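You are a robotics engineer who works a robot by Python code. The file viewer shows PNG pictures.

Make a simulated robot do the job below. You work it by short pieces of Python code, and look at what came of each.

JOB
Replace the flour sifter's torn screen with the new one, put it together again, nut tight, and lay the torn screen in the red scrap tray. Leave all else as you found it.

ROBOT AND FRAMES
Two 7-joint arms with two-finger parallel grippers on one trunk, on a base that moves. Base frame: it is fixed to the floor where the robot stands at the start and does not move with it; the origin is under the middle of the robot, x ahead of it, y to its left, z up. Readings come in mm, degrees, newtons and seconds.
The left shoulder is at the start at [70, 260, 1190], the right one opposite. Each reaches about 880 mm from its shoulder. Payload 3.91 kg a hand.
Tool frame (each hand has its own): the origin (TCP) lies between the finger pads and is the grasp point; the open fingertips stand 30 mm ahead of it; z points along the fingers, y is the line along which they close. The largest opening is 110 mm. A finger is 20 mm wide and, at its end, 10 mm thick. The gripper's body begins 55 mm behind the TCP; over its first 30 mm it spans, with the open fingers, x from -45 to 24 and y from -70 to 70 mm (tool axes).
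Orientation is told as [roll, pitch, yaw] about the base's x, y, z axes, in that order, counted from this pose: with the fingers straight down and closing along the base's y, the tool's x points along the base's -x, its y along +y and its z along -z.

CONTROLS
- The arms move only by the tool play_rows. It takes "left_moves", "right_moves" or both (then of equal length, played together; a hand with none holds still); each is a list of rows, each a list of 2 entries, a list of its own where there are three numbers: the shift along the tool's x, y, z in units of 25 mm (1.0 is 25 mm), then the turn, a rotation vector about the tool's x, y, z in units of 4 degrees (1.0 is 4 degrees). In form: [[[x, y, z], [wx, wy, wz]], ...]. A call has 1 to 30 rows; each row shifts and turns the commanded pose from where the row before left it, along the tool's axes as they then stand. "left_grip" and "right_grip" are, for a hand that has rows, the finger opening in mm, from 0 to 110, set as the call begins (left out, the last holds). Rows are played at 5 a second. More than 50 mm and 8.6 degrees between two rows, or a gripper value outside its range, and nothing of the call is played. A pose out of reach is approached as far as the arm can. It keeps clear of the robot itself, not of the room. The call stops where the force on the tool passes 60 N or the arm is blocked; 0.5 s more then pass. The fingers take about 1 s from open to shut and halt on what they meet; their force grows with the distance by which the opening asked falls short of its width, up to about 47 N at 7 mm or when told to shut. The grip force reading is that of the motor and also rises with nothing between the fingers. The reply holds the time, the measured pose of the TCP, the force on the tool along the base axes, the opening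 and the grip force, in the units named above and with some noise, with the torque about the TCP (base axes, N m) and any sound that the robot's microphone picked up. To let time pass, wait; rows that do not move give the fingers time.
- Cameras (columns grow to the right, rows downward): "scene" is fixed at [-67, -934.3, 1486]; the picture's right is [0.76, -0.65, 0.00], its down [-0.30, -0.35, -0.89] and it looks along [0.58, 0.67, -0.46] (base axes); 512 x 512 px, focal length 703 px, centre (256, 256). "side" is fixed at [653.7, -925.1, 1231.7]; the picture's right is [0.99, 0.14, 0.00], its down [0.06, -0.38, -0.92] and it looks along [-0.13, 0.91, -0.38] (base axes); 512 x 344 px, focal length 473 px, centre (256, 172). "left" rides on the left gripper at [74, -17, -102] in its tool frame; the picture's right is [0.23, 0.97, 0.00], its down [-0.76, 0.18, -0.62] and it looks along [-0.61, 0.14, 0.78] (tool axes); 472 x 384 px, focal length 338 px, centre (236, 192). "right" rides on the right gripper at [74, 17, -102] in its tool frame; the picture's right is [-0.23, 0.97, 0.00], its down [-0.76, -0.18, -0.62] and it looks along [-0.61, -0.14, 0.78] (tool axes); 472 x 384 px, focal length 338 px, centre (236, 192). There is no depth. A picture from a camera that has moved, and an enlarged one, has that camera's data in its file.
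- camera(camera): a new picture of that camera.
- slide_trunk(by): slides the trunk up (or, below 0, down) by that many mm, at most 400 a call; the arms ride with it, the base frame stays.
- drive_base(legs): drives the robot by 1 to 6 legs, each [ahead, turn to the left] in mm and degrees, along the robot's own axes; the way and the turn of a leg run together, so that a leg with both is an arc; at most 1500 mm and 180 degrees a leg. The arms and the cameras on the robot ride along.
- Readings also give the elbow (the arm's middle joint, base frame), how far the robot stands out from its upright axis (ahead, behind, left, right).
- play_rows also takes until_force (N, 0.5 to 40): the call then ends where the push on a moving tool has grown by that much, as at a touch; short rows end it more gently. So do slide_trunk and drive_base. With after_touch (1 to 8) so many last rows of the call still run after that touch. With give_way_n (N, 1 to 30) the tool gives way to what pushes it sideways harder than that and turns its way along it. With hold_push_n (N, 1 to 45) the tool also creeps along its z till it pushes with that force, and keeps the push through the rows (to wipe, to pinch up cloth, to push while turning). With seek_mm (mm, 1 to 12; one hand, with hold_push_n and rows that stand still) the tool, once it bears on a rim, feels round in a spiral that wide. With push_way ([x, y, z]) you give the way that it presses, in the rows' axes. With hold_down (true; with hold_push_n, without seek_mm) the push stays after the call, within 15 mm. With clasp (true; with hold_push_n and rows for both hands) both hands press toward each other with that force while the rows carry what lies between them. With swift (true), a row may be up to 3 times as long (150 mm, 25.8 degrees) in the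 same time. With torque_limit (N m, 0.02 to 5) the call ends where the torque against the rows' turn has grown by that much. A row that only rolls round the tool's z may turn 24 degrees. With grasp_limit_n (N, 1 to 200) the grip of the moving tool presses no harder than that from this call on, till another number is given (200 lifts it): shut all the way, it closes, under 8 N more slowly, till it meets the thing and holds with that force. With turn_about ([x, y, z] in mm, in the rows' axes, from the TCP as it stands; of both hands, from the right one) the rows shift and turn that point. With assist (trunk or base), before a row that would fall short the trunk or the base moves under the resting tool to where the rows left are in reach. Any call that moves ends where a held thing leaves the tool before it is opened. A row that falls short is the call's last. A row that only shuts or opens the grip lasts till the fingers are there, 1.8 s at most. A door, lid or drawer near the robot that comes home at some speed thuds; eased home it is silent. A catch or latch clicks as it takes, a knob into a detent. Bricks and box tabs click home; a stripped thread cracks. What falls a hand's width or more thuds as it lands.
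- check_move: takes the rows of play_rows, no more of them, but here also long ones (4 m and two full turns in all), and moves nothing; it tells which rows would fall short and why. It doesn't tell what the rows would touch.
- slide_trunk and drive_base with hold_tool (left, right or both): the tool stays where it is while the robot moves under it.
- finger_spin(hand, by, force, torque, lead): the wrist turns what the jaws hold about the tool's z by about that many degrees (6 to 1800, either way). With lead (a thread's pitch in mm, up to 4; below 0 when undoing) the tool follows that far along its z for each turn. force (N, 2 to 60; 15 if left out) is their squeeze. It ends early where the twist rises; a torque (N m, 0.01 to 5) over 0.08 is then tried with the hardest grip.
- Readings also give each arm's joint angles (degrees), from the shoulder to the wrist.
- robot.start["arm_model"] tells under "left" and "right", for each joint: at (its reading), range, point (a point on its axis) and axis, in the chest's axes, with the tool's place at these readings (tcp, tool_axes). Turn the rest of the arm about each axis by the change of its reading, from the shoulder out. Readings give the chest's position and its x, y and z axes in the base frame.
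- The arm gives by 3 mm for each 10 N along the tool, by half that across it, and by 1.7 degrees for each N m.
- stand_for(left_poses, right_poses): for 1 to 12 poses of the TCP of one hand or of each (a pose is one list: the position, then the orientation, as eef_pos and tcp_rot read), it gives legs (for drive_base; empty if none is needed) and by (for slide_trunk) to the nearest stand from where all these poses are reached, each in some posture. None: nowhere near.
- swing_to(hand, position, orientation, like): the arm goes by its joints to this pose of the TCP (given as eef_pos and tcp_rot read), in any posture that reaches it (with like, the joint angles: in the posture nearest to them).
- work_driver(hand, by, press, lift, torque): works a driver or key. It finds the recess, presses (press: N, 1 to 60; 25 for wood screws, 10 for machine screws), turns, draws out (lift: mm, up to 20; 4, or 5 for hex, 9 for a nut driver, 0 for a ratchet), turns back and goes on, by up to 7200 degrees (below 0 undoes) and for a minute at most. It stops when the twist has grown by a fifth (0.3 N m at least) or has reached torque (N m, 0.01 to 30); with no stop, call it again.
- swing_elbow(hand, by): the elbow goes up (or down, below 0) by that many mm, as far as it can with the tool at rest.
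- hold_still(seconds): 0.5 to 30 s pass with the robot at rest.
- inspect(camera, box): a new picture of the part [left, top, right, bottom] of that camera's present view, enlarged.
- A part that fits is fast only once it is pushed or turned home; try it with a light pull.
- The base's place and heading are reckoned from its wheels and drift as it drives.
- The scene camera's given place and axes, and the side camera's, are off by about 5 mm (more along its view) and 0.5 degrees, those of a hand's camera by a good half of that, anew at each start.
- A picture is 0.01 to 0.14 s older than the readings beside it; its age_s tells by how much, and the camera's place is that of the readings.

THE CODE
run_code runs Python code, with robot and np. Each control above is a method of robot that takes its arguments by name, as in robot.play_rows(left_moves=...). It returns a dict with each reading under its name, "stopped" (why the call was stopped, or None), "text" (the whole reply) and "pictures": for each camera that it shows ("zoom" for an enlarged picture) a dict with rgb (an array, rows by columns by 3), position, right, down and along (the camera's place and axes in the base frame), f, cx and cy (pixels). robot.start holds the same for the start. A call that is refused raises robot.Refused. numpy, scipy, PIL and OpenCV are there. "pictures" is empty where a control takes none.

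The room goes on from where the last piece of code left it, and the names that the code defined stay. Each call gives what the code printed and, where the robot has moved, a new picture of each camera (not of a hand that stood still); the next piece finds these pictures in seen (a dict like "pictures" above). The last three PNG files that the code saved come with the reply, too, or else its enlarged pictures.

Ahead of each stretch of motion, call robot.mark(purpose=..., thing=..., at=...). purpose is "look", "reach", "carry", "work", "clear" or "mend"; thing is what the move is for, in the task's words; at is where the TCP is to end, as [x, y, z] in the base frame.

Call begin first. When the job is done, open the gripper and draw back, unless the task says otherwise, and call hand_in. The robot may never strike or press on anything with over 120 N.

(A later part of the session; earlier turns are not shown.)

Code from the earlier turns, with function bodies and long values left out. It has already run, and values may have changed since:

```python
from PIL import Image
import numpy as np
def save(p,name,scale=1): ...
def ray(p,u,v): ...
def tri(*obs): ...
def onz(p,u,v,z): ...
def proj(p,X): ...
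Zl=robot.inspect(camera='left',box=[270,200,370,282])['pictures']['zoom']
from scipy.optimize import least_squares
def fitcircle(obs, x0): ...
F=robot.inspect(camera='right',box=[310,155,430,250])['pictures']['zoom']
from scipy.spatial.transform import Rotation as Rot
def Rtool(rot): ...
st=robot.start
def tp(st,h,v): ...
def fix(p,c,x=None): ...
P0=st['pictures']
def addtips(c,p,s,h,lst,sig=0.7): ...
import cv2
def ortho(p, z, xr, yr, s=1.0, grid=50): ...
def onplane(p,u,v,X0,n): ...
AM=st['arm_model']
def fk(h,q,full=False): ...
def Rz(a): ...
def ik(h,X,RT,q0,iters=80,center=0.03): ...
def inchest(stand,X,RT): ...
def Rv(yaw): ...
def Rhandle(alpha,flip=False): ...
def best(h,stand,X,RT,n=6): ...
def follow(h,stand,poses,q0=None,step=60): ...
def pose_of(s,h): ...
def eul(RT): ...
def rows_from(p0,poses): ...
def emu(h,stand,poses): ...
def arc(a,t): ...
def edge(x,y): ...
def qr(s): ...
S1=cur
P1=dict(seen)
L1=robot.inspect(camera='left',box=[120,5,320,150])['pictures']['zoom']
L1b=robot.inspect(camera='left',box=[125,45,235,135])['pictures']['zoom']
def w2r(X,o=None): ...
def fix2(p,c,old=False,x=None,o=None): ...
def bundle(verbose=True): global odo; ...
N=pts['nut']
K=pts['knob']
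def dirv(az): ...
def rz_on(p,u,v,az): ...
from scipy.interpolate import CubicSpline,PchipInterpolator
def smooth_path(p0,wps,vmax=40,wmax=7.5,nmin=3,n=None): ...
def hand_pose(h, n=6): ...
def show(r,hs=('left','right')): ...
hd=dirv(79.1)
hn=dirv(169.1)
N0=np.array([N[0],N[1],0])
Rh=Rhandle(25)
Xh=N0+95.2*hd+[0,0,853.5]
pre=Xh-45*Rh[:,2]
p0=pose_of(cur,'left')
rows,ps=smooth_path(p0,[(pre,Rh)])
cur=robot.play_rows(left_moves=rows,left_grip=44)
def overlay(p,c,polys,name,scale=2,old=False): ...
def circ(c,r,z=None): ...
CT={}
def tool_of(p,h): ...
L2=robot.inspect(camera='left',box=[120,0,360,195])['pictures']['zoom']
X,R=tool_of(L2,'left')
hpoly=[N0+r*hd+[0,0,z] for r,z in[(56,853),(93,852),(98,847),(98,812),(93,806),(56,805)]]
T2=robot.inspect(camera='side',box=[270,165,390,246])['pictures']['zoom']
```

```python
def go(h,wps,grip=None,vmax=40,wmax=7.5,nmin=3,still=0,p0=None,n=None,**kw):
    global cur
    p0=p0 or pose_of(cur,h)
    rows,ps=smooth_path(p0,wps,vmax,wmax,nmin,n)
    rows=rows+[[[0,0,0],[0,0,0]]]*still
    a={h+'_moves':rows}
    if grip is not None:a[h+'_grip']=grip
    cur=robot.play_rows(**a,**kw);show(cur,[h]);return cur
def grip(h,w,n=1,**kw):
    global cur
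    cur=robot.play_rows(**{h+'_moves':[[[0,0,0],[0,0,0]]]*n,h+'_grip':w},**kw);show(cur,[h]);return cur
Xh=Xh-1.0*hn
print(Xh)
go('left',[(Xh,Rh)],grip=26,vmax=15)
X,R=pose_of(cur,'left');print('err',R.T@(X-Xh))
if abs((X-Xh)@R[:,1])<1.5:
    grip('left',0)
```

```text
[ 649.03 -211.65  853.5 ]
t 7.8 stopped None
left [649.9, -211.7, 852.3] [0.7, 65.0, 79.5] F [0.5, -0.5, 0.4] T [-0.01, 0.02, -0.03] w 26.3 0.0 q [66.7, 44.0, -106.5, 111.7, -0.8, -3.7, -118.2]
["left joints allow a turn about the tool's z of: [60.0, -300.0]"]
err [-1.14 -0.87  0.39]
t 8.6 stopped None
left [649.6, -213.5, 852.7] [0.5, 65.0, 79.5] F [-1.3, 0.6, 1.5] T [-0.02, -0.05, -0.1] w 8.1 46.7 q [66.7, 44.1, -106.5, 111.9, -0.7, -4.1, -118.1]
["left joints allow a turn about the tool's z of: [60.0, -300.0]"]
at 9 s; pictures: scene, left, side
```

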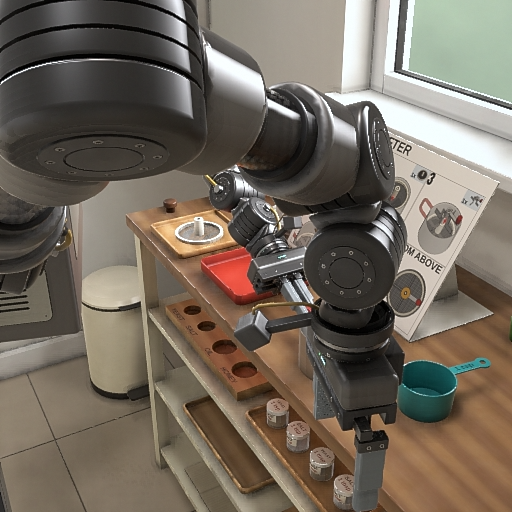

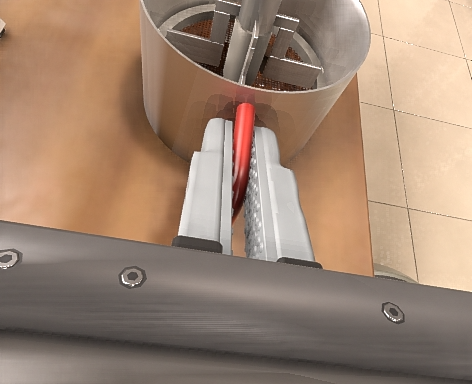

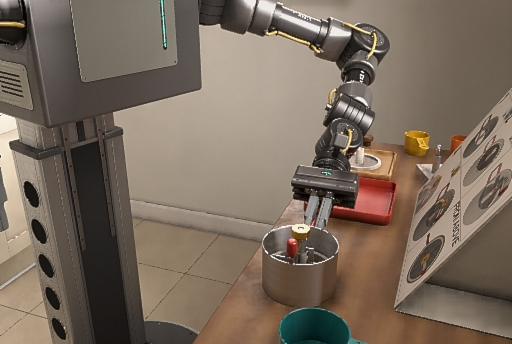

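```python
def chest(s): return np.array(s['chest position'],float),np.array(s['chest axes'],float).T
def ikw(h,X,RT,q0,s=None):
    c,Rc=chest(s or cur);return ik(h,Rc.T@(np.array(X,float)-c),Rc.T@RT,q0,80)
def fkw(h,q,s=None):
    c,Rc=chest(s or cur);x,r,P,_=fk(h,q,True);return c+Rc@x,Rc@r,P@Rc.T+c
for h in('left','right'): print(h,fkw(h,cur[h+'_joint angles'])[0],cur[h+'_eef_pos'])
Xa=np.array([630.5,-305,975]);Ra=Rv(79.1)
qa=ikw('right',Xa,Ra,[100,0,-114,88,-66,10,72]);print(qa)
q0=np.array(cur['right_joint angles'])
for t in np.linspace(0,1,11):
    X,R,P=fkw('right',q0+(qa[0]-q0)*t);print(round(t,1),X,R[:,2],P[3])
print(robot.check_move(right_moves=rows_from(pose_of(cur,'right'),[(Xa,Ra)]))['text'])
```

```text
left [ 648.98 -213.02  853.65] [649.6, -213.5, 852.7]
right [ 319.94 -608.01 1033.43] [320.8, -607.4, 1032.5]
(array([ 111.31,    0.31, -113.31,   93.21,  -65.7 ,   20.04,   75.56]), np.float64(3.053060833997822e-13), np.float64(2.6131897298415848e-14), np.float64(18.300840194198884))
0.0 [ 319.94 -608.01 1033.43] [-0.  0. -1.] [ 103.78 -624.51 1406.12]
0.1 [ 292.15 -637.64 1017.68] [ 0.15  0.1  -0.98] [  23.43 -638.84 1352.49]
0.2 [ 289.55 -639.03  980.55] [ 0.29  0.23 -0.93] [ -20.09 -650.43 1275.  ]
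0.3 [ 320.28 -614.76  938.83] [ 0.4   0.37 -0.84] [ -19.41 -661.13 1190.91]
0.4 [ 378.04 -568.21  909.24] [ 0.43  0.52 -0.73] [  24.27 -669.99 1118.89]
0.5 [ 446.39 -504.52  900.06] [ 0.39  0.65 -0.65] [ 101.69 -673.47 1074.58]
0.6 [ 507.73 -432.25  908.27] [ 0.27  0.73 -0.63] [ 197.78 -666.42 1067.19]
0.7 [ 551.97 -363.9   923.59] [ 0.12  0.72 -0.69] [ 295.15 -643.66 1097.59]
0.8 [ 580.5  -313.8   937.26] [-0.    0.59 -0.81] [ 377.88 -601.49 1158.6 ]
0.9 [ 603.23 -293.29  950.13] [-0.05  0.34 -0.94] [ 434.57 -538.96 1237.06]
1.0 [ 630.48 -304.98  975.03] [-0.  0. -1.] [ 460.15 -458.33 1316.92]
right hand would fall short: row 1 (row 1: joint 1, 2 at its end (1 is at the shoulder); short by 208.0 mm and 51.0 degrees; another posture of the arm reaches the last pose; with assist the robot looks for a place from which the rows are in reach)
at 9 s; pictures: scene, side
```

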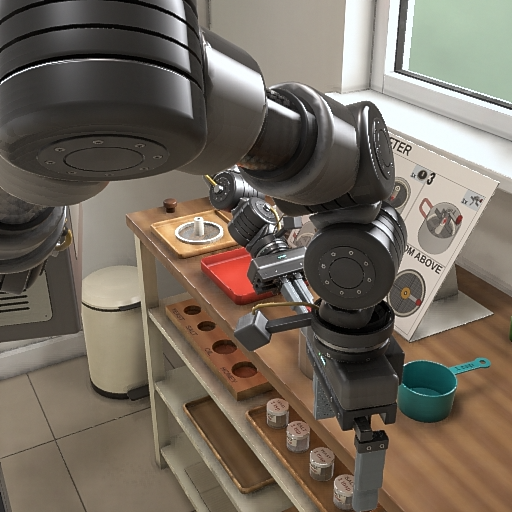

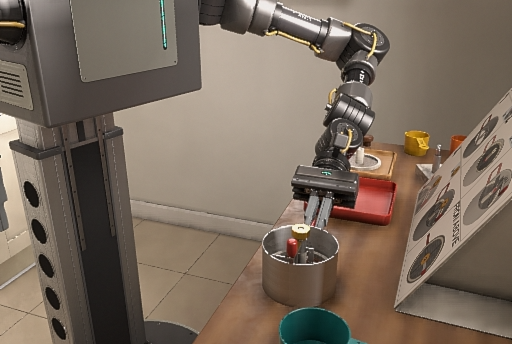

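```python
Xa=np.array([630.5,-305,1030])
qa=ikw('right',Xa,Ra,[110,0,-114,88,-66,20,72]);print(qa)
for t in np.linspace(0,1,6):
    X,R,P=fkw('right',q0+(qa[0]-q0)*t);print(round(t,1),X,R[:,2],P[3])
robot.mark(purpose='reach',thing='nut',at=[630.5,-305,907])
try:
    cur=robot.swing_to(hand='right',position=list(map(float,Xa)),orientation=[0,0,79.1],like=list(map(float,qa[0])));show(cur)
except robot.Refused as e: print('refused',e)
```

```text
(array([ 118.45,    0.4 , -113.17,   93.18,  -65.51,   27.18,   75.58]), np.float64(1.2245271775849237e-13), np.float64(4.0227135338759265e-14), np.float64(18.494392420116213))
0.0 [ 319.94 -608.01 1033.43] [-0.  0. -1.] [ 103.78 -624.51 1406.12]
0.2 [ 293.48 -636.98  989.  ] [ 0.31  0.24 -0.92] [ -21.94 -649.4  1275.72]
0.4 [ 387.87 -567.01  931.23] [ 0.45  0.55 -0.7 ] [  27.19 -671.63 1122.82]
0.6 [ 517.97 -432.99  945.96] [ 0.27  0.76 -0.59] [ 205.   -670.59 1084.42]
0.8 [ 586.71 -315.21  985.05] [-0.01  0.6  -0.8 ] [ 378.75 -602.51 1193.84]
1.0 [ 630.48 -304.98 1030.03] [-0.  0. -1.] [ 443.59 -450.18 1360.37]
refused it found no way there; nothing moved
at 9 s; pictures: scene, side
```

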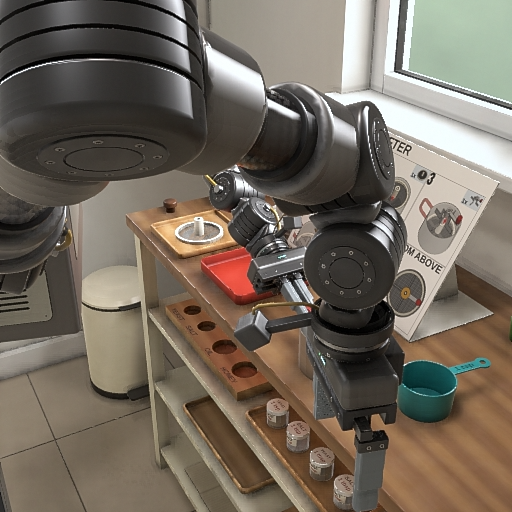

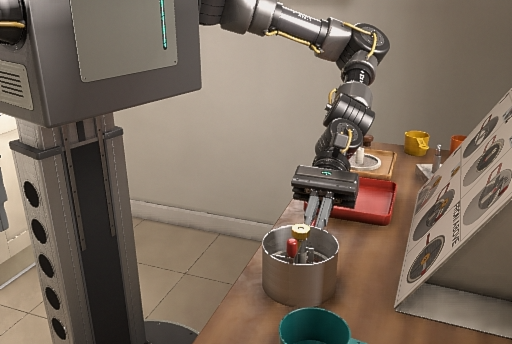

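```python
def swingpath(q1,n=21):
    out=[]
    for t in np.linspace(0,1,n):
        X,R,P=fkw('right',q0+(q1-q0)*t);out.append((X,R,P))
    return out
def ikfix(h,X,RT,q0_,j,val):
    c,Rc=chest(cur);Xc=Rc.T@(np.array(X,float)-c);Rr=Rc.T@RT;rg=np.array(AM[h]['range'])
    def res(q):
        x,r=fk(h,q);return np.r_[(x-Xc),np.degrees(Rot.from_matrix(r@Rr.T).as_rotvec())*3,(q[j]-val)*2]
    s=least_squares(res,np.clip(q0_,rg[:,0]+3.1,rg[:,1]-3.1),bounds=(rg[:,0]+3,rg[:,1]-3));return s.x,np.abs(s.fun[:6]).max()
for X in ([630.5,-305,975],[630.5,-305,1030],[560,-420,960],[520,-480,960],[480,-520,980],[540,-460,1000]):
    for j3 in (-100,-115,-130,-143):
        q,e=ikfix('right',X,Ra,qa[0],2,j3)
        if e>1: continue
        pa=swingpath(q);zs_=min(p[0][2] for p in pa)
        print(X,q.round(),'sink',round(min(X[2],1033)-zs_),'minz',round(zs_))
```

```text
[630.5, -305, 975] [ 103.    2. -100.   90.  -80.   13.   71.] sink 89 minz 886
[630.5, -305, 975] [ 112.   -0. -115.   94.  -64.   21.   76.] sink 73 minz 902
[630.5, -305, 975] [ 121.   -5. -130.   96.  -45.   27.   84.] sink 58 minz 917
[630.5, -305, 975] [ 128.  -11. -143.   98.  -26.   30.   91.] sink 47 minz 928
[630.5, -305, 1030] [ 110.    2. -100.   90.  -81.   20.   71.] sink 115 minz 915
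[630.5, -305, 1030] [ 120.    0. -115.   94.  -63.   28.   76.] sink 100 minz 930
[630.5, -305, 1030] [ 128.   -5. -130.   96.  -43.   34.   84.] sink 87 minz 943
[630.5, -305, 1030] [ 135.  -11. -143.   98.  -24.   37.   92.] sink 78 minz 952
[560, -420, 960] [ 101.   22. -100.  107.  -81.    8.   67.] sink 68 minz 892
[560, -420, 960] [ 110.   20. -115.  108.  -67.   13.   69.] sink 60 minz 900
[560, -420, 960] [ 119.   15. -130.  110.  -52.   17.   73.] sink 52 minz 908
[560, -420, 960] [ 126.    9. -143.  111.  -36.   19.   77.] sink 46 minz 914
[520, -480, 960] [ 110.   31. -115.  113.  -70.   11.   63.] sink 60 minz 900
[520, -480, 960] [ 119.   26. -130.  114.  -56.   14.   65.] sink 57 minz 903
[520, -480, 960] [ 125.   20. -143.  114.  -43.   16.   68.] sink 54 minz 906
[480, -520, 980] [ 114.   39. -115.  117.  -73.   12.   58.] sink 66 minz 914
[480, -520, 980] [ 123.   35. -130.  118.  -61.   14.   60.] sink 66 minz 914
[480, -520, 980] [ 129.   29. -143.  118.  -48.   16.   62.] sink 66 minz 914
[540, -460, 1000] [ 116.   26. -115.  110.  -70.   17.   65.] sink 80 minz 920
[540, -460, 1000] [ 124.   22. -130.  112.  -55.   20.   68.] sink 76 minz 924
[540, -460, 1000] [ 131.   16. -143.  112.  -40.   23.   71.] sink 72 minz 928
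at 9 s; pictures: none, as the robot has not moved
```

```python
def corners(X,R,w=110):
    c=[[a,b*(w/2+10),30] for a in(-10,10) for b in(-1,1)]+[[a,b,-55] for a in(-45,24) for b in(-70,70)]+[[95,17,-85]]
    return X+np.array(c)@R.T
qf,_=ikfix('right',[630.5,-305,1030],Ra,qa[0],2,-120)
qm=q0+(qf-q0)*0.72;Xm,Rm,_=fkw('right',qm);print(qm,Xm,eul(Rm))
for X,R,P in swingpath(qm,9):
    c=corners(X,R);i=c[:,2].argmin();print(X,'lowest',c[i],'elbow',P[3])
rows,ps=smooth_path((Xm,Rm),[([630.5,-305,975],Ra)])
for X,R in ps[::2]:
    c=corners(X,R);i=c[:,2].argmin();print(X,'lowest',c[i])
```

```text
[ 82.    35.26 -82.2  104.51 -56.85  27.14  98.42] [ 569.32 -331.61  979.93] [ 38.89 -32.62  28.34]
[ 319.94 -608.01 1033.43] lowest [ 298.08 -670.03 1003.42] elbow [ 103.78 -624.51 1406.12]
[ 295.87 -632.57 1023.11] lowest [ 256.5  -677.08  981.96] elbow [  26.94 -636.62 1359.15]
[ 294.04 -633.92  995.28] lowest [ 260.53 -670.82  942.93] elbow [ -18.23 -647.12 1290.12]
[ 320.77 -614.34  963.26] lowest [ 297.57 -644.59  901.85] elbow [ -24.99 -657.89 1213.28]
[ 371.68 -576.09  940.54] lowest [ 361.38 -600.82  873.41] elbow [   6.74 -668.44 1144.39]
[ 434.31 -522.06  934.76] lowest [ 437.64 -542.47  865.5 ] elbow [  70.46 -676.04 1097.43]
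[ 493.9  -457.31  944.9 ] lowest [ 510.21 -474.67  876.66] elbow [ 154.6  -676.37 1081.72]
[ 539.75 -390.12  963.07] lowest [ 567.69 -405.82  898.28] elbow [ 244.94 -664.6  1100.28]
[ 569.32 -331.61  979.93] lowest [ 607.43 -347.15  920.5 ] elbow [ 327.43 -636.68 1149.46]
[ 570.75 -330.99  979.81] lowest [ 609.38 -347.13  920.89]
[ 582.13 -326.04  978.89] lowest [ 625.16 -346.26  924.45]
[ 596.35 -319.85  977.75] lowest [ 645.18 -343.34  929.9 ]
[ 610.58 -313.66  976.6 ] lowest [ 665.17 -338.18  936.06]
[ 624.81 -307.48  975.46] lowest [ 684.78 -330.72  942.47]
[ 630.5 -305.   975. ] lowest [ 564.78 -302.53  945.  ]
at 9 s; pictures: none, as the robot has not moved
```

```python
qm=q0+(qf-q0)*0.67;Xm,Rm,_=fkw('right',qm);print(qm,Xm,eul(Rm))
robot.mark(purpose='reach',thing='nut',at=[630.5,-305,907])
try:
    cur=robot.swing_to(hand='right',position=list(map(float,Xm)),orientation=list(map(float,eul(Rm))),like=list(map(float,qm)));show(cur)
    rows,ps=smooth_path(pose_of(cur,'right'),[([630.5,-305,978],Ra)])
    t=robot.check_move(right_moves=rows)['text'];print(t,len(rows))
    if t.startswith('every row') and cur['stopped'] is None:
        cur=robot.play_rows(right_moves=rows,right_grip=44);show(cur)
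except robot.Refused as e: print('refused',e)
```

```text
[ 74.75  41.78 -75.45 106.28 -56.85  26.6  101.92] [ 554.74 -362.33  971.16] [ 45.55 -31.67  16.55]
t 12.5 stopped None
left [649.9, -213.6, 852.7] [0.4, 64.9, 79.5] F [-1.0, 0.6, 3.2] T [0.06, -0.08, -0.04] w 8.1 47.1 q [67.1, 44.2, -106.4, 112.4, -1.1, -4.4, -117.7]
right [554.5, -362.2, 971.8] [45.7, -31.8, 16.6] F [0.5, 0.0, 0.2] T [-0.03, 0.03, 0.01] w 110.0 0.0 q [75.3, 42.1, -75.5, 106.7, -56.7, 27.1, 102.3]
every row is in reach 12
t 15.3 stopped None
left [649.8, -213.6, 852.7] [0.4, 64.9, 79.5] F [-0.3, 1.1, 3.7] T [0.11, -0.07, -0.03] w 8.1 47.4 q [67.2, 44.3, -106.3, 112.6, -1.2, -4.6, -117.6]
right [631.5, -305.0, 977.2] [-0.1, 0.1, 79.0] F [0.4, 0.7, -0.2] T [-0.04, 0.04, 0.02] w 44.3 0.1 q [111.4, 0.7, -111.5, 93.1, -67.8, 20.2, 75.1]
["right joints allow a turn about the tool's z of: [100.0, -260.0]"]
at 15 s; pictures: scene, right, side
```

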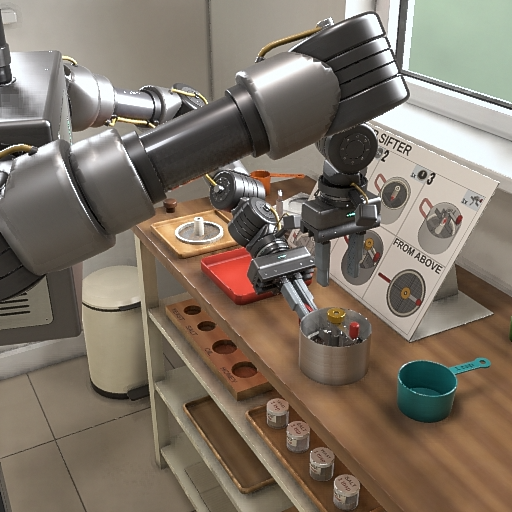

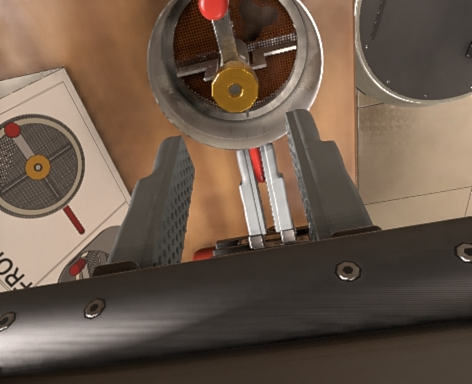

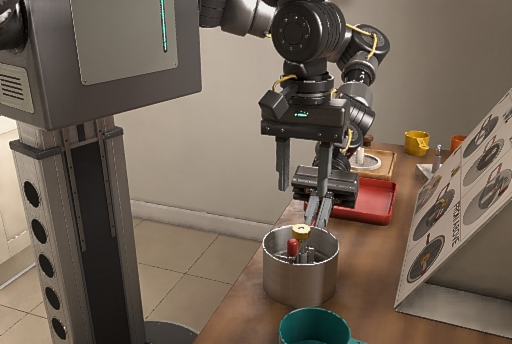

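```python
S3=cur
A3=robot.inspect(camera='scene',box=[295,255,385,345])['pictures']['zoom']
B3=robot.inspect(camera='side',box=[245,170,365,251])['pictures']['zoom']
C3=robot.inspect(camera='right',box=[150,40,330,186])['pictures']['zoom']
X,R=pose_of(cur,'right');w=cur['right_grip_width']/2
tips=[[X+R@np.array([a,b,30])] for a in(-10,10) for b in(-w,w,-w-10,w+10)]
mod=[circ(N,13.6),circ(N,56,863),[N],[K]]
overlay(A3,'scene',mod+tips,'a.png');overlay(B3,'side',mod+tips,'b.png');overlay(C3,'right',mod+tips,'c.png')
```

```text
at 15 s; pictures: a.png, b.png, c.png
```

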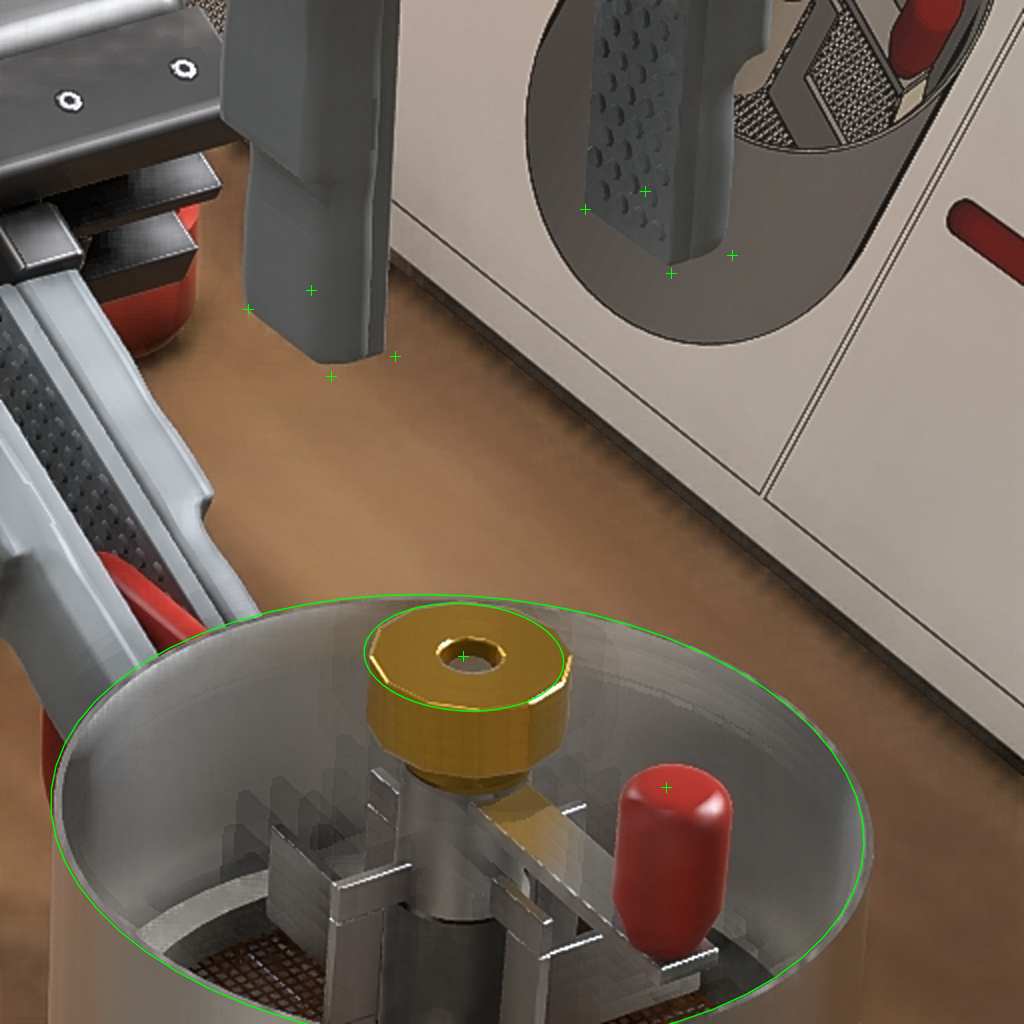

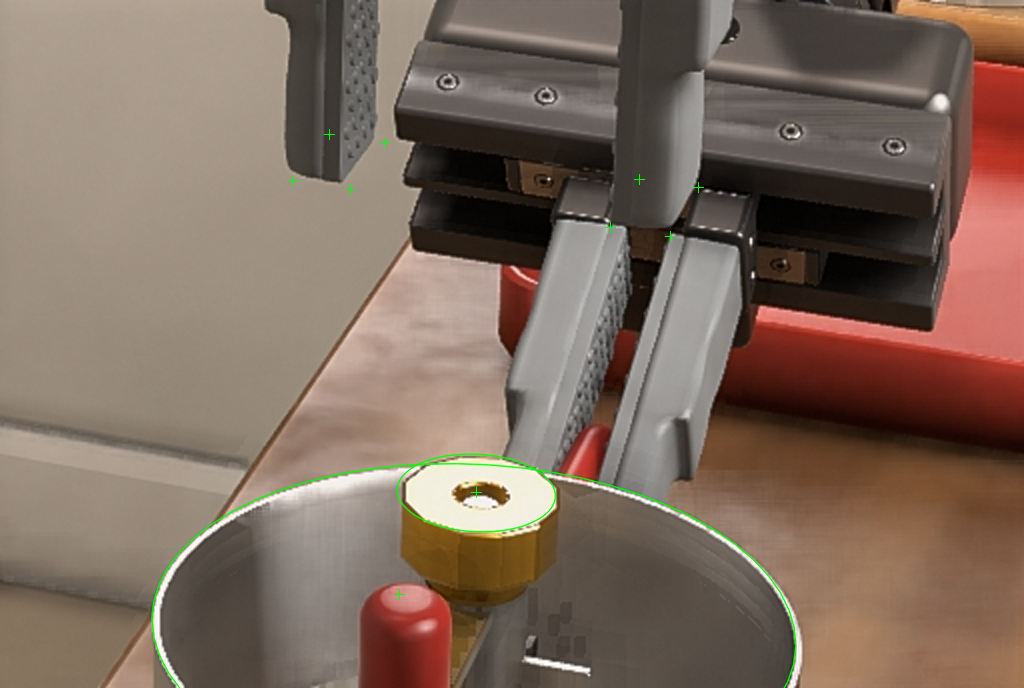

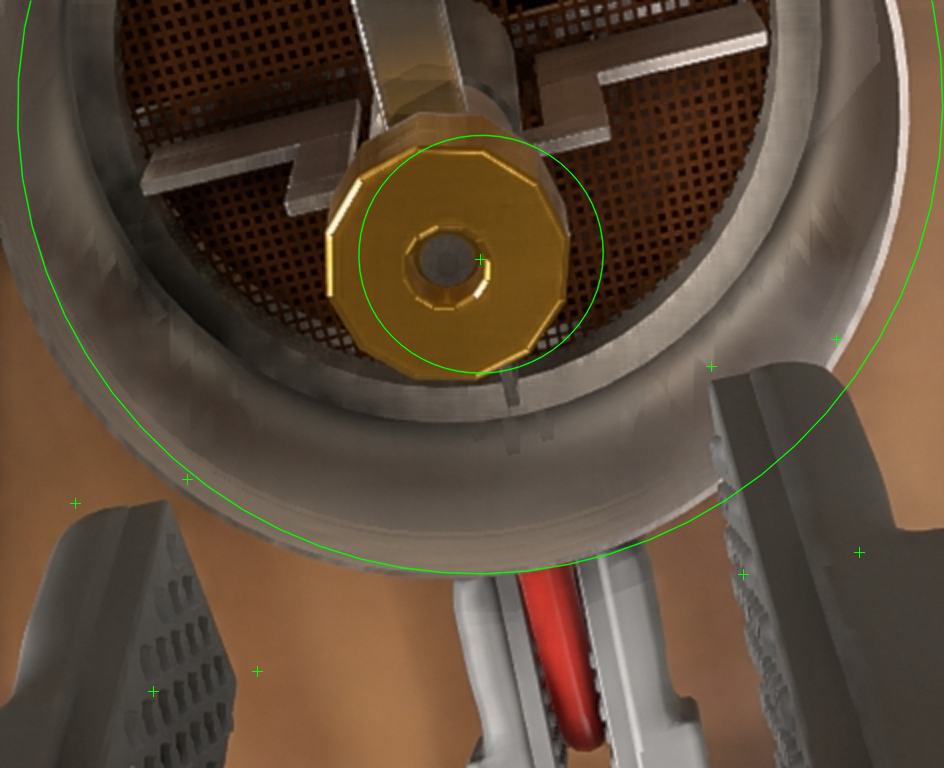

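```python
Xn=np.array([631.7,-305.8,906.0])
go('right',[(Xn,Ra)],grip=38,vmax=22,until_force=8)
S4=cur
A4=robot.inspect(camera='scene',box=[295,275,385,365])['pictures']['zoom']
B4=robot.inspect(camera='side',box=[255,205,345,265])['pictures']['zoom']
C4=robot.inspect(camera='right',box=[160,70,320,200])['pictures']['zoom']
X,R=pose_of(cur,'right');w=cur['right_grip_width']/2+0.9
tips=[[X+R@np.array([a,b,29.5])] for a in(-9.5,9.5) for b in(-w,w)]
mod=[circ(np.r_[X[:2],888.4],13.6),[np.r_[X[:2],888.4]]]
overlay(A4,'scene',mod+tips,'a.png');overlay(B4,'side',mod+tips,'b.png');overlay(C4,'right',mod+tips,'c.png')
```

```text
t 18.6 stopped None
right [629.0, -305.6, 905.1] [-0.1, 0.1, 79.0] F [0.1, -0.4, -0.2] T [-0.03, 0.03, 0.0] w 38.3 0.1 q [103.5, -0.1, -114.6, 91.9, -65.1, 12.6, 74.7]
["right joints allow a turn about the tool's z of: [100.0, -260.0]"]
at 19 s; pictures: scene, right, side, a.png, b.png, c.png
```

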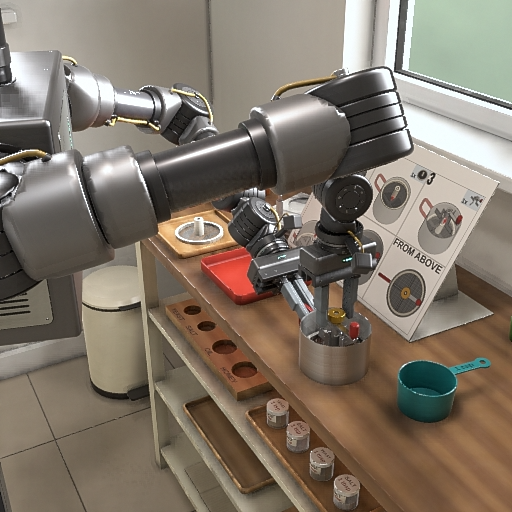

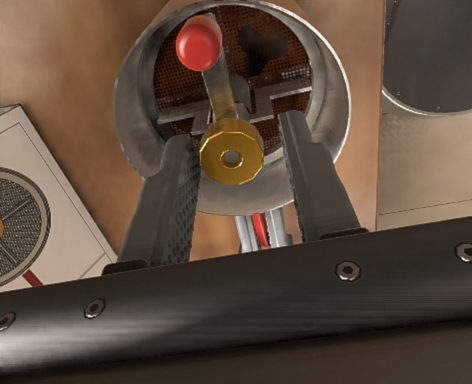

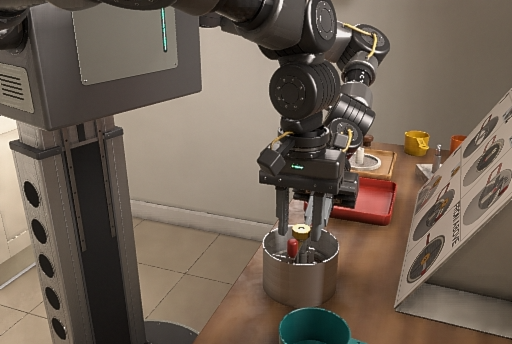

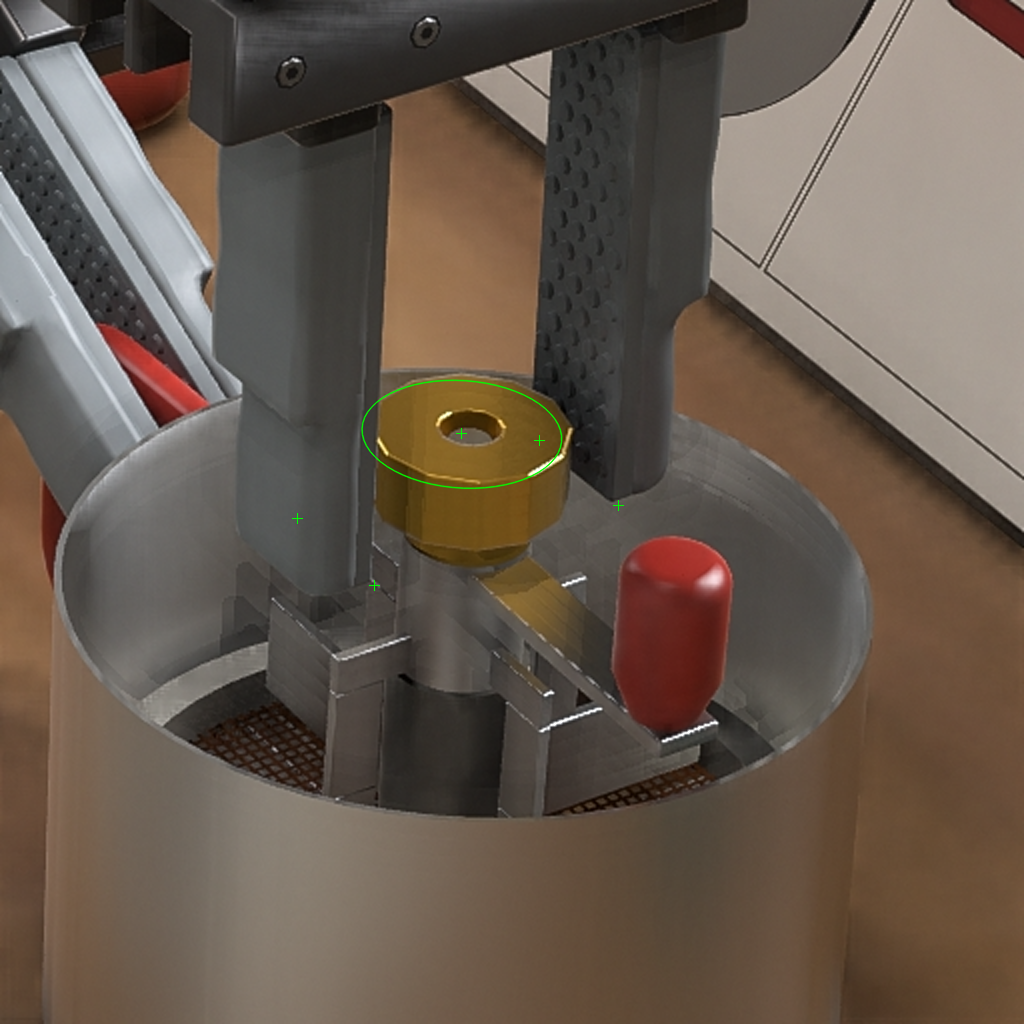

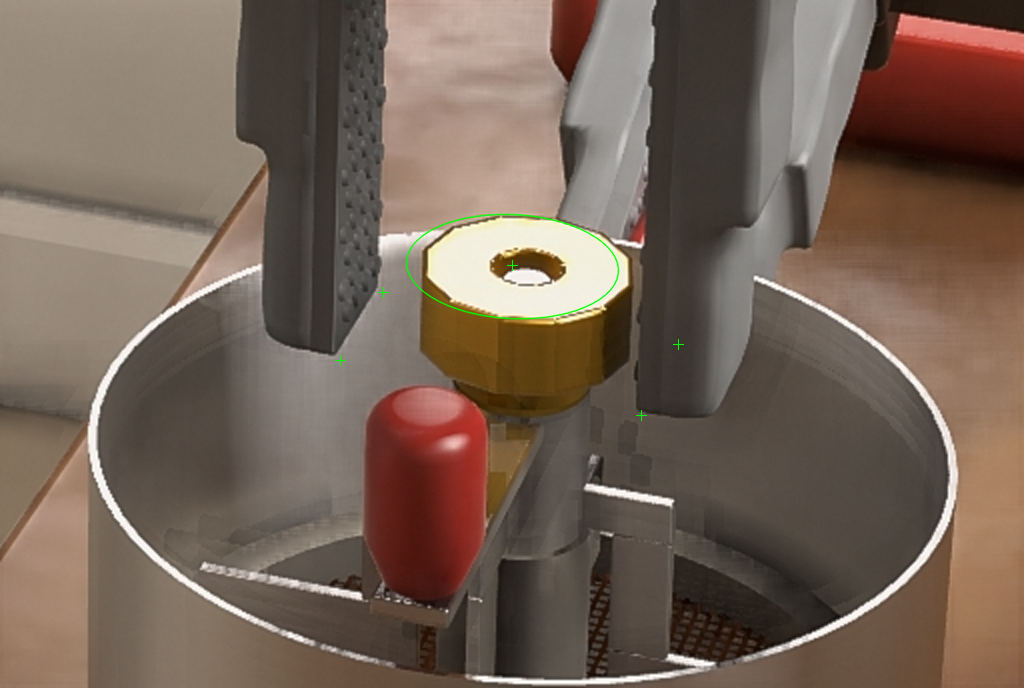

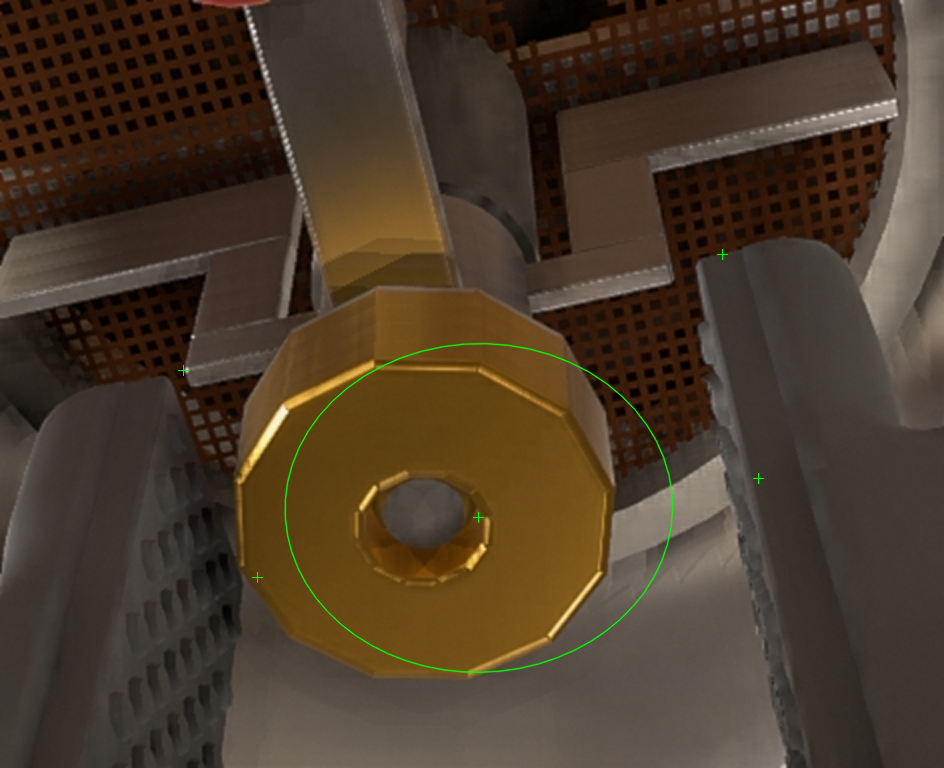

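```python
Ms={'left':[],'right':[]}
for h,p,s in [('left',P0['left'],st),('right',P0['right'],st),('left',P1['left'],S1),('right',P1['right'],S1),('left',L1,S1),('left',L1b,S1),('right',C3,S3),('right',C4,S4),('right',seen['right'],S4),('left',Zl,st),('right',F,st)]:
    X,R=pose_of(s,h);M=np.array([p['right'],p['down'],p['along']]).T
    Ms[h].append((R.T@(p['position']-X),R.T@M));print(h,Ms[h][-1][0])
CT={}
for h in Ms:
    M=np.mean([m[1] for m in Ms[h]],0);U,_,V=np.linalg.svd(M);CT[h]=(np.array([74,17 if h=='right' else -17,-102.]),U@V);print(np.round(U@V*1000))
tc={h:np.zeros(6) for h in CT}
def toolcam(p,h,x=None):
    q=dict(p);q['position']=CT[h][0];q['right'],q['down'],q['along']=CT[h][1].T
    return fix(q,h,tc[h] if x is None else x)
tobs={'right':[],'left':[]}
def tip(w,sx,sy): return np.array([9.5*sx,sy*(w/2+0.9),29.5])
tobs['right']+=[(P0['right'],tip(110,1,1),364.8,96),(P0['right'],tip(110,-1,1),364.8,137.5),(P0['right'],tip(110,1,-1),113.6,150.4),(P0['right'],tip(110,-1,-1),130.8,182.8),
  (C3,tip(44.3,1,-1),166/2,501/2),(C3,tip(44.3,1,1),711/2,379/2),(C3,tip(44.3,-1,-1),236/2,690/2),(C4,tip(38.3,1,-1),167/2,378/2),(C4,tip(38.3,1,1),699/2,262/2)]
tobs['left']+=[(P0['left'],tip(109.8,1,1),362.8,150),(P0['left'],tip(109.8,-1,1),345.6,182),(P0['left'],tip(109.8,1,-1),108.8,95),(P0['left'],tip(109.8,-1,-1),108.8,136),
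  (L2,tip(44.3,1,-1),275/2,442/2),(L2,tip(44.3,1,1),685/2,531/2),(L2,tip(44.3,-1,1),632/2,668/2)]
def fit_tc(h):
    def res(x):
        out=list(x/[2,2,2,.3,.3,.3])
        for p,X,u,v in tobs[h]:
            q=toolcam(p,h,x);out+=list((proj(q,X)-[u,v])*150/q['f']/0.3)
        return out
    s=least_squares(res,tc[h]);tc[h]=s.x;print(h,s.x,np.array(s.fun[6:])*0.3)
fit_tc('left');fit_tc('right')
print('nut in tool',onz(toolcam(C4,'right'),423/2,528/2,17.5),onz(toolcam(C3,'right'),448/2,266/2,89.6))
X,R=pose_of(cur,'right')
go('right',[(X+[2.6,0,0.3],R)],nmin=2,n=2,still=1)
```

```text
left [  73.18  -17.2  -103.37]
right [  73.03   18.35 -101.07]
left [  73.95  -15.71 -103.6 ]
right [  72.1    14.99 -104.07]
left [  73.95  -15.71 -103.6 ]
left [  73.95  -15.71 -103.6 ]
right [  73.18   17.41 -103.7 ]
right [  73.06   16.83 -102.4 ]
right [  73.06   16.83 -102.4 ]
left [  73.18  -17.2  -103.37]
right [  73.03   18.35 -101.07]
[[ 225. -762. -608.]
 [ 974.  177.  140.]
 [   1. -624.  782.]]
[[-227. -762. -607.]
 [ 974. -177. -141.]
 [   0. -623.  782.]]
left [-0.95 -0.66 -0.24  0.04  0.06 -0.14] [ 0.17 -0.18 -0.13  0.19  0.06  0.13  0.06 -0.08 -0.23  0.04  0.01 -0.07
  0.04 -0.06]
right [-0.33 -0.06 -1.9   0.22 -0.04  0.14] [ 0.17  0.11  0.15 -0.53 -0.13 -0.07 -0.05 -0.02  0.06  0.11 -0.07  0.58
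 -0.09 -0.57 -0.02  0.07 -0.04  0.22]
nut in tool [-0.22 -2.59 17.5 ] [ 0.88 -0.75 89.6 ]
t 19.3 stopped None
right [632.3, -305.4, 906.2] [0.0, 0.1, 79.0] F [0.6, -0.4, 0.4] T [-0.02, -0.02, -0.02] w 38.3 0.0 q [103.4, -0.3, -114.8, 90.9, -65.0, 13.0, 74.0]
["right joints allow a turn about the tool's z of: [100.0, -260.0]"]
at 19 s; pictures: scene, right, side
```

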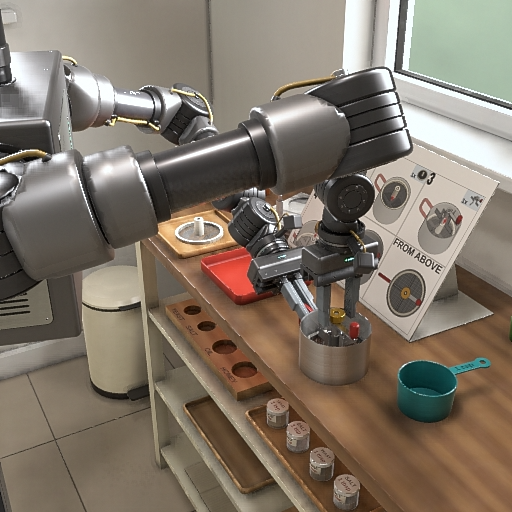

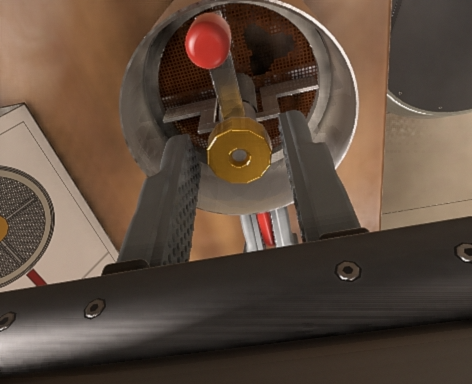

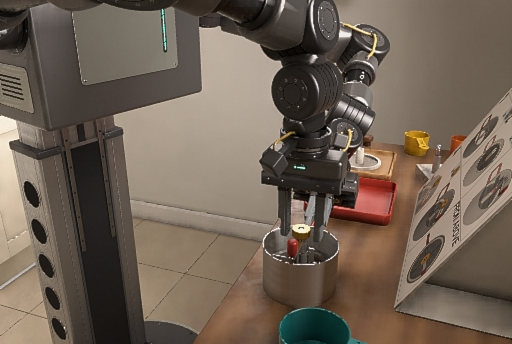

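```python
def ovtool(p,h,polys,name,scale=2):
    q=toolcam(p,h);im=cv2.resize(np.asarray(p['rgb']).astype(np.uint8),None,fx=scale,fy=scale,interpolation=cv2.INTER_CUBIC)
    for P in polys:
        uv=np.atleast_2d(proj(q,np.atleast_2d(np.array(P,float))))*scale-0.5
        if len(uv)==1: cv2.drawMarker(im,tuple(int(round(t)) for t in uv[0]),(0,255,0),cv2.MARKER_CROSS,10,1)
        else: cv2.polylines(im,[np.round(uv*16).astype(np.int32)],False,(0,255,0),1,cv2.LINE_AA,4)
    Image.fromarray(im).save(name)
S5=cur
C5=robot.inspect(camera='right',box=[160,70,320,200])['pictures']['zoom']
ovtool(C5,'right',[circ([0,0,18.3],13.6),[[0,0,18.3]]]+[[tip(38.3,a,b)] for a in(-1,1) for b in(-1,1)],'c.png')
B5=robot.inspect(camera='side',box=[255,205,345,265])['pictures']['zoom'];save(B5,'b.png',2)
```

```text
at 19 s; pictures: c.png, b.png
```

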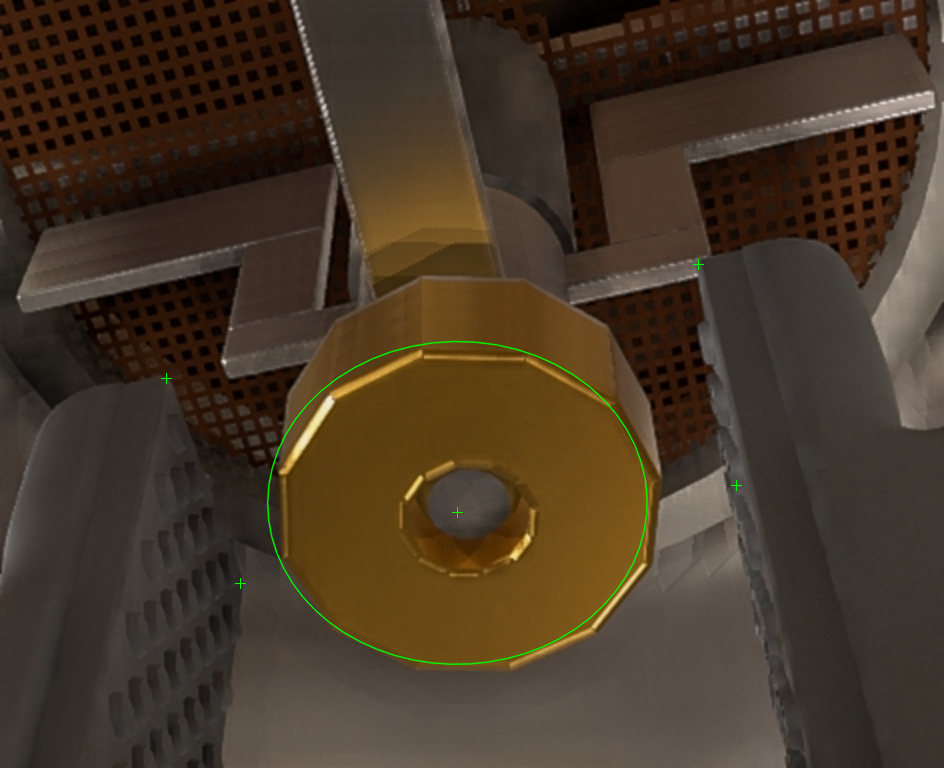

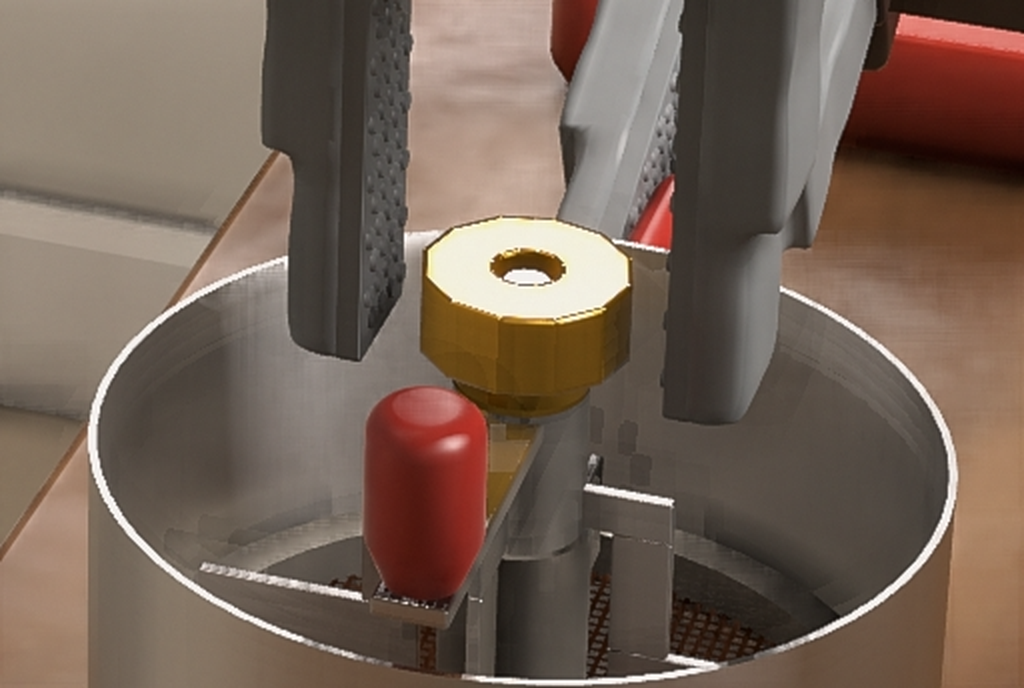

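```python
robot.mark(purpose='work',thing='nut',at=[631.6,-305.4,910])
cur=robot.finger_spin(hand='right',by=-360,force=35,torque=1.0,lead=-2.0);show(cur)
B6=robot.inspect(camera='side',box=[255,205,345,265])['pictures']['zoom'];save(B6,'b.png',2)
A6=robot.inspect(camera='scene',box=[295,275,385,365])['pictures']['zoom'];save(A6,'a.png',2)
```

```text
t 41.7 stopped None
left [650.2, -212.7, 852.5] [0.4, 64.9, 79.7] F [1.1, 0.8, 1.8] T [0.18, -0.03, 0.02] w 8.1 47.8 q [67.2, 44.3, -106.3, 112.5, -1.2, -4.6, -117.6]
right [632.4, -304.8, 905.7] [0.0, -0.1, -101.1] F [0.8, -0.4, 0.6] T [-0.01, 0.02, 0.02] w 42.8 0.1 q [112.0, -5.2, -129.4, 93.5, -47.8, 19.4, -98.8]
['fingers rolled: -360.0', 'strokes: 3']
at 42 s; pictures: scene, right, side, b.png, a.png
```

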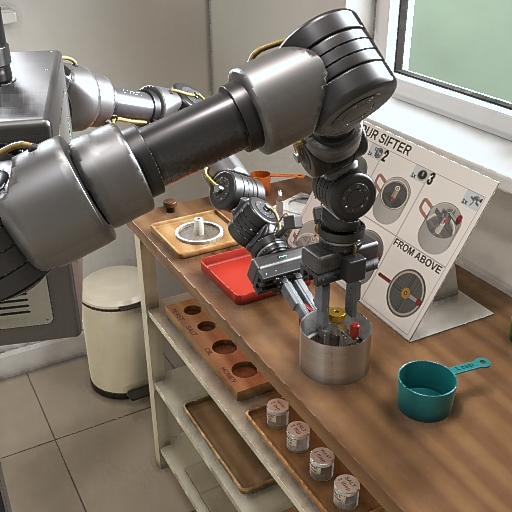

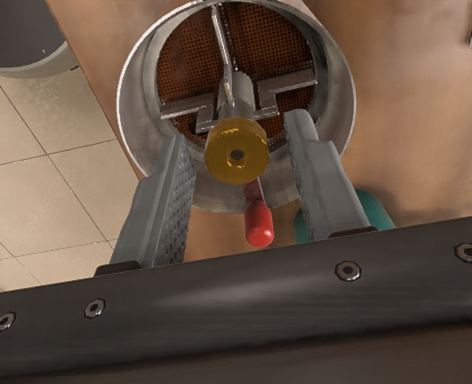

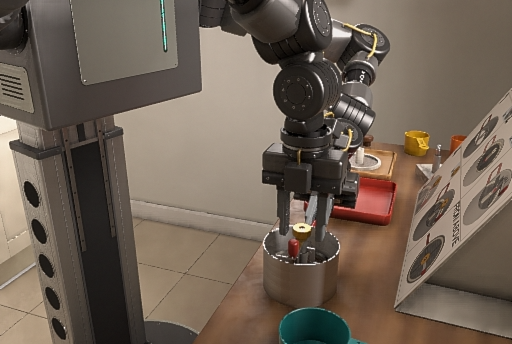

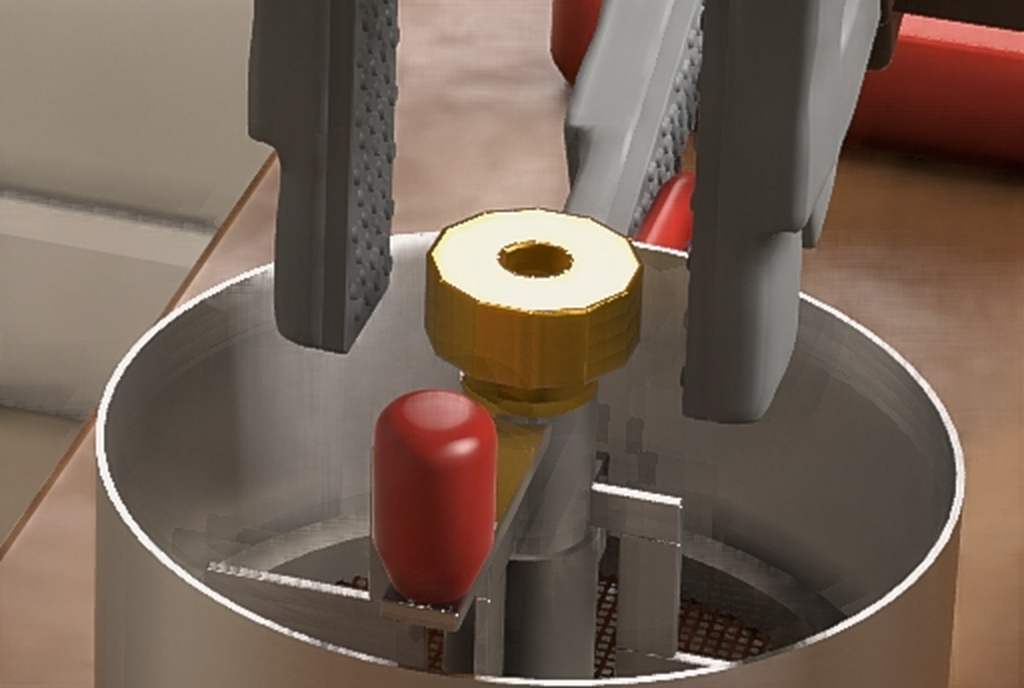

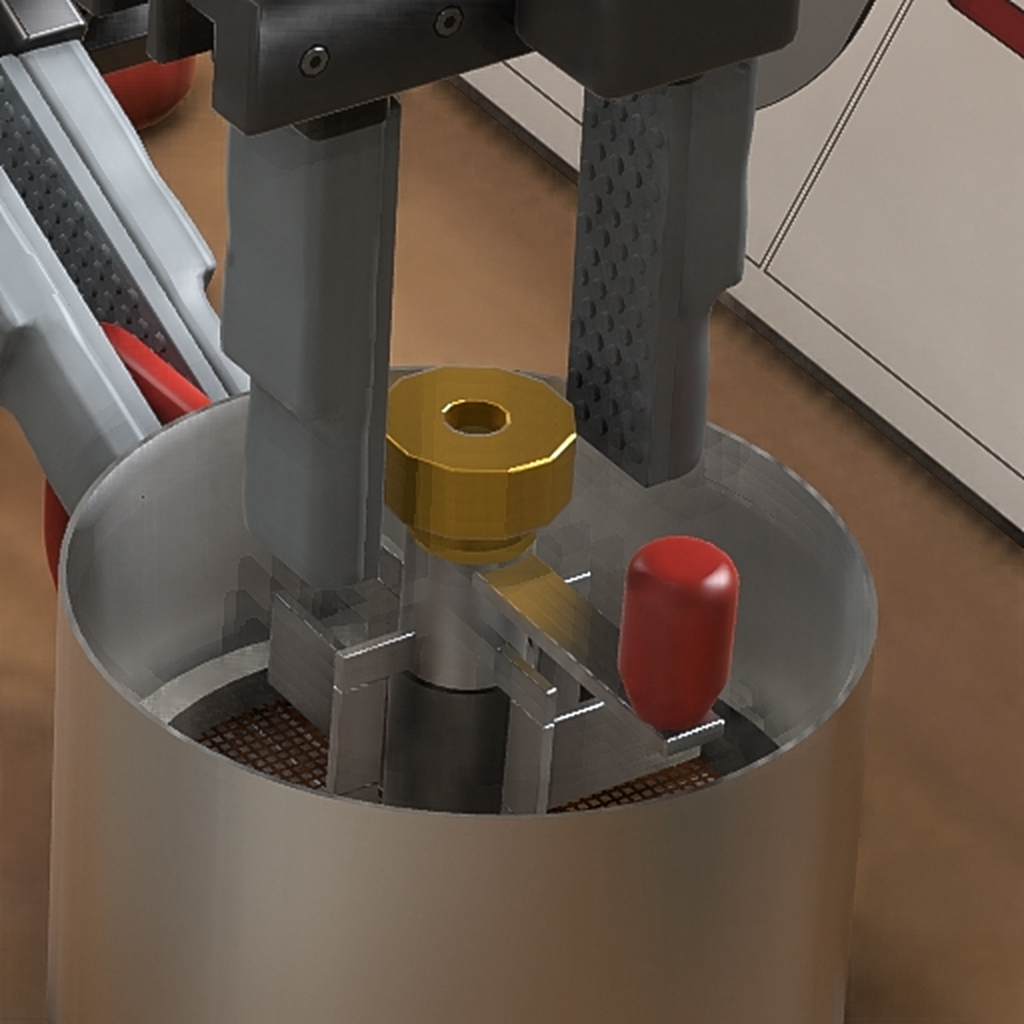

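```python
cur=robot.finger_spin(hand='right',by=-1800,force=20,lead=-1.3);show(cur)
B7=robot.inspect(camera='side',box=[255,200,345,260])['pictures']['zoom'];save(B7,'b.png',2)
A7=robot.inspect(camera='scene',box=[295,275,385,365])['pictures']['zoom'];save(A7,'a.png',2)
```

```text
t 110.7 stopped None
left [650.3, -212.8, 852.5] [0.4, 64.9, 79.7] F [1.8, -0.7, 1.0] T [0.08, -0.05, 0.05] w 8.1 47.1 q [67.2, 44.3, -106.3, 112.5, -1.2, -4.6, -117.5]
right [631.9, -305.1, 910.5] [0.6, -0.3, -40.0] F [0.1, 0.8, -0.2] T [0.01, 0.03, 0.04] w 42.2 0.1 q [104.7, -0.1, -115.8, 92.1, -63.2, 13.3, -166.0]
['fingers rolled: -960.0', 'strokes: 6']
at 111 s; pictures: scene, right, side, b.png, a.png
```

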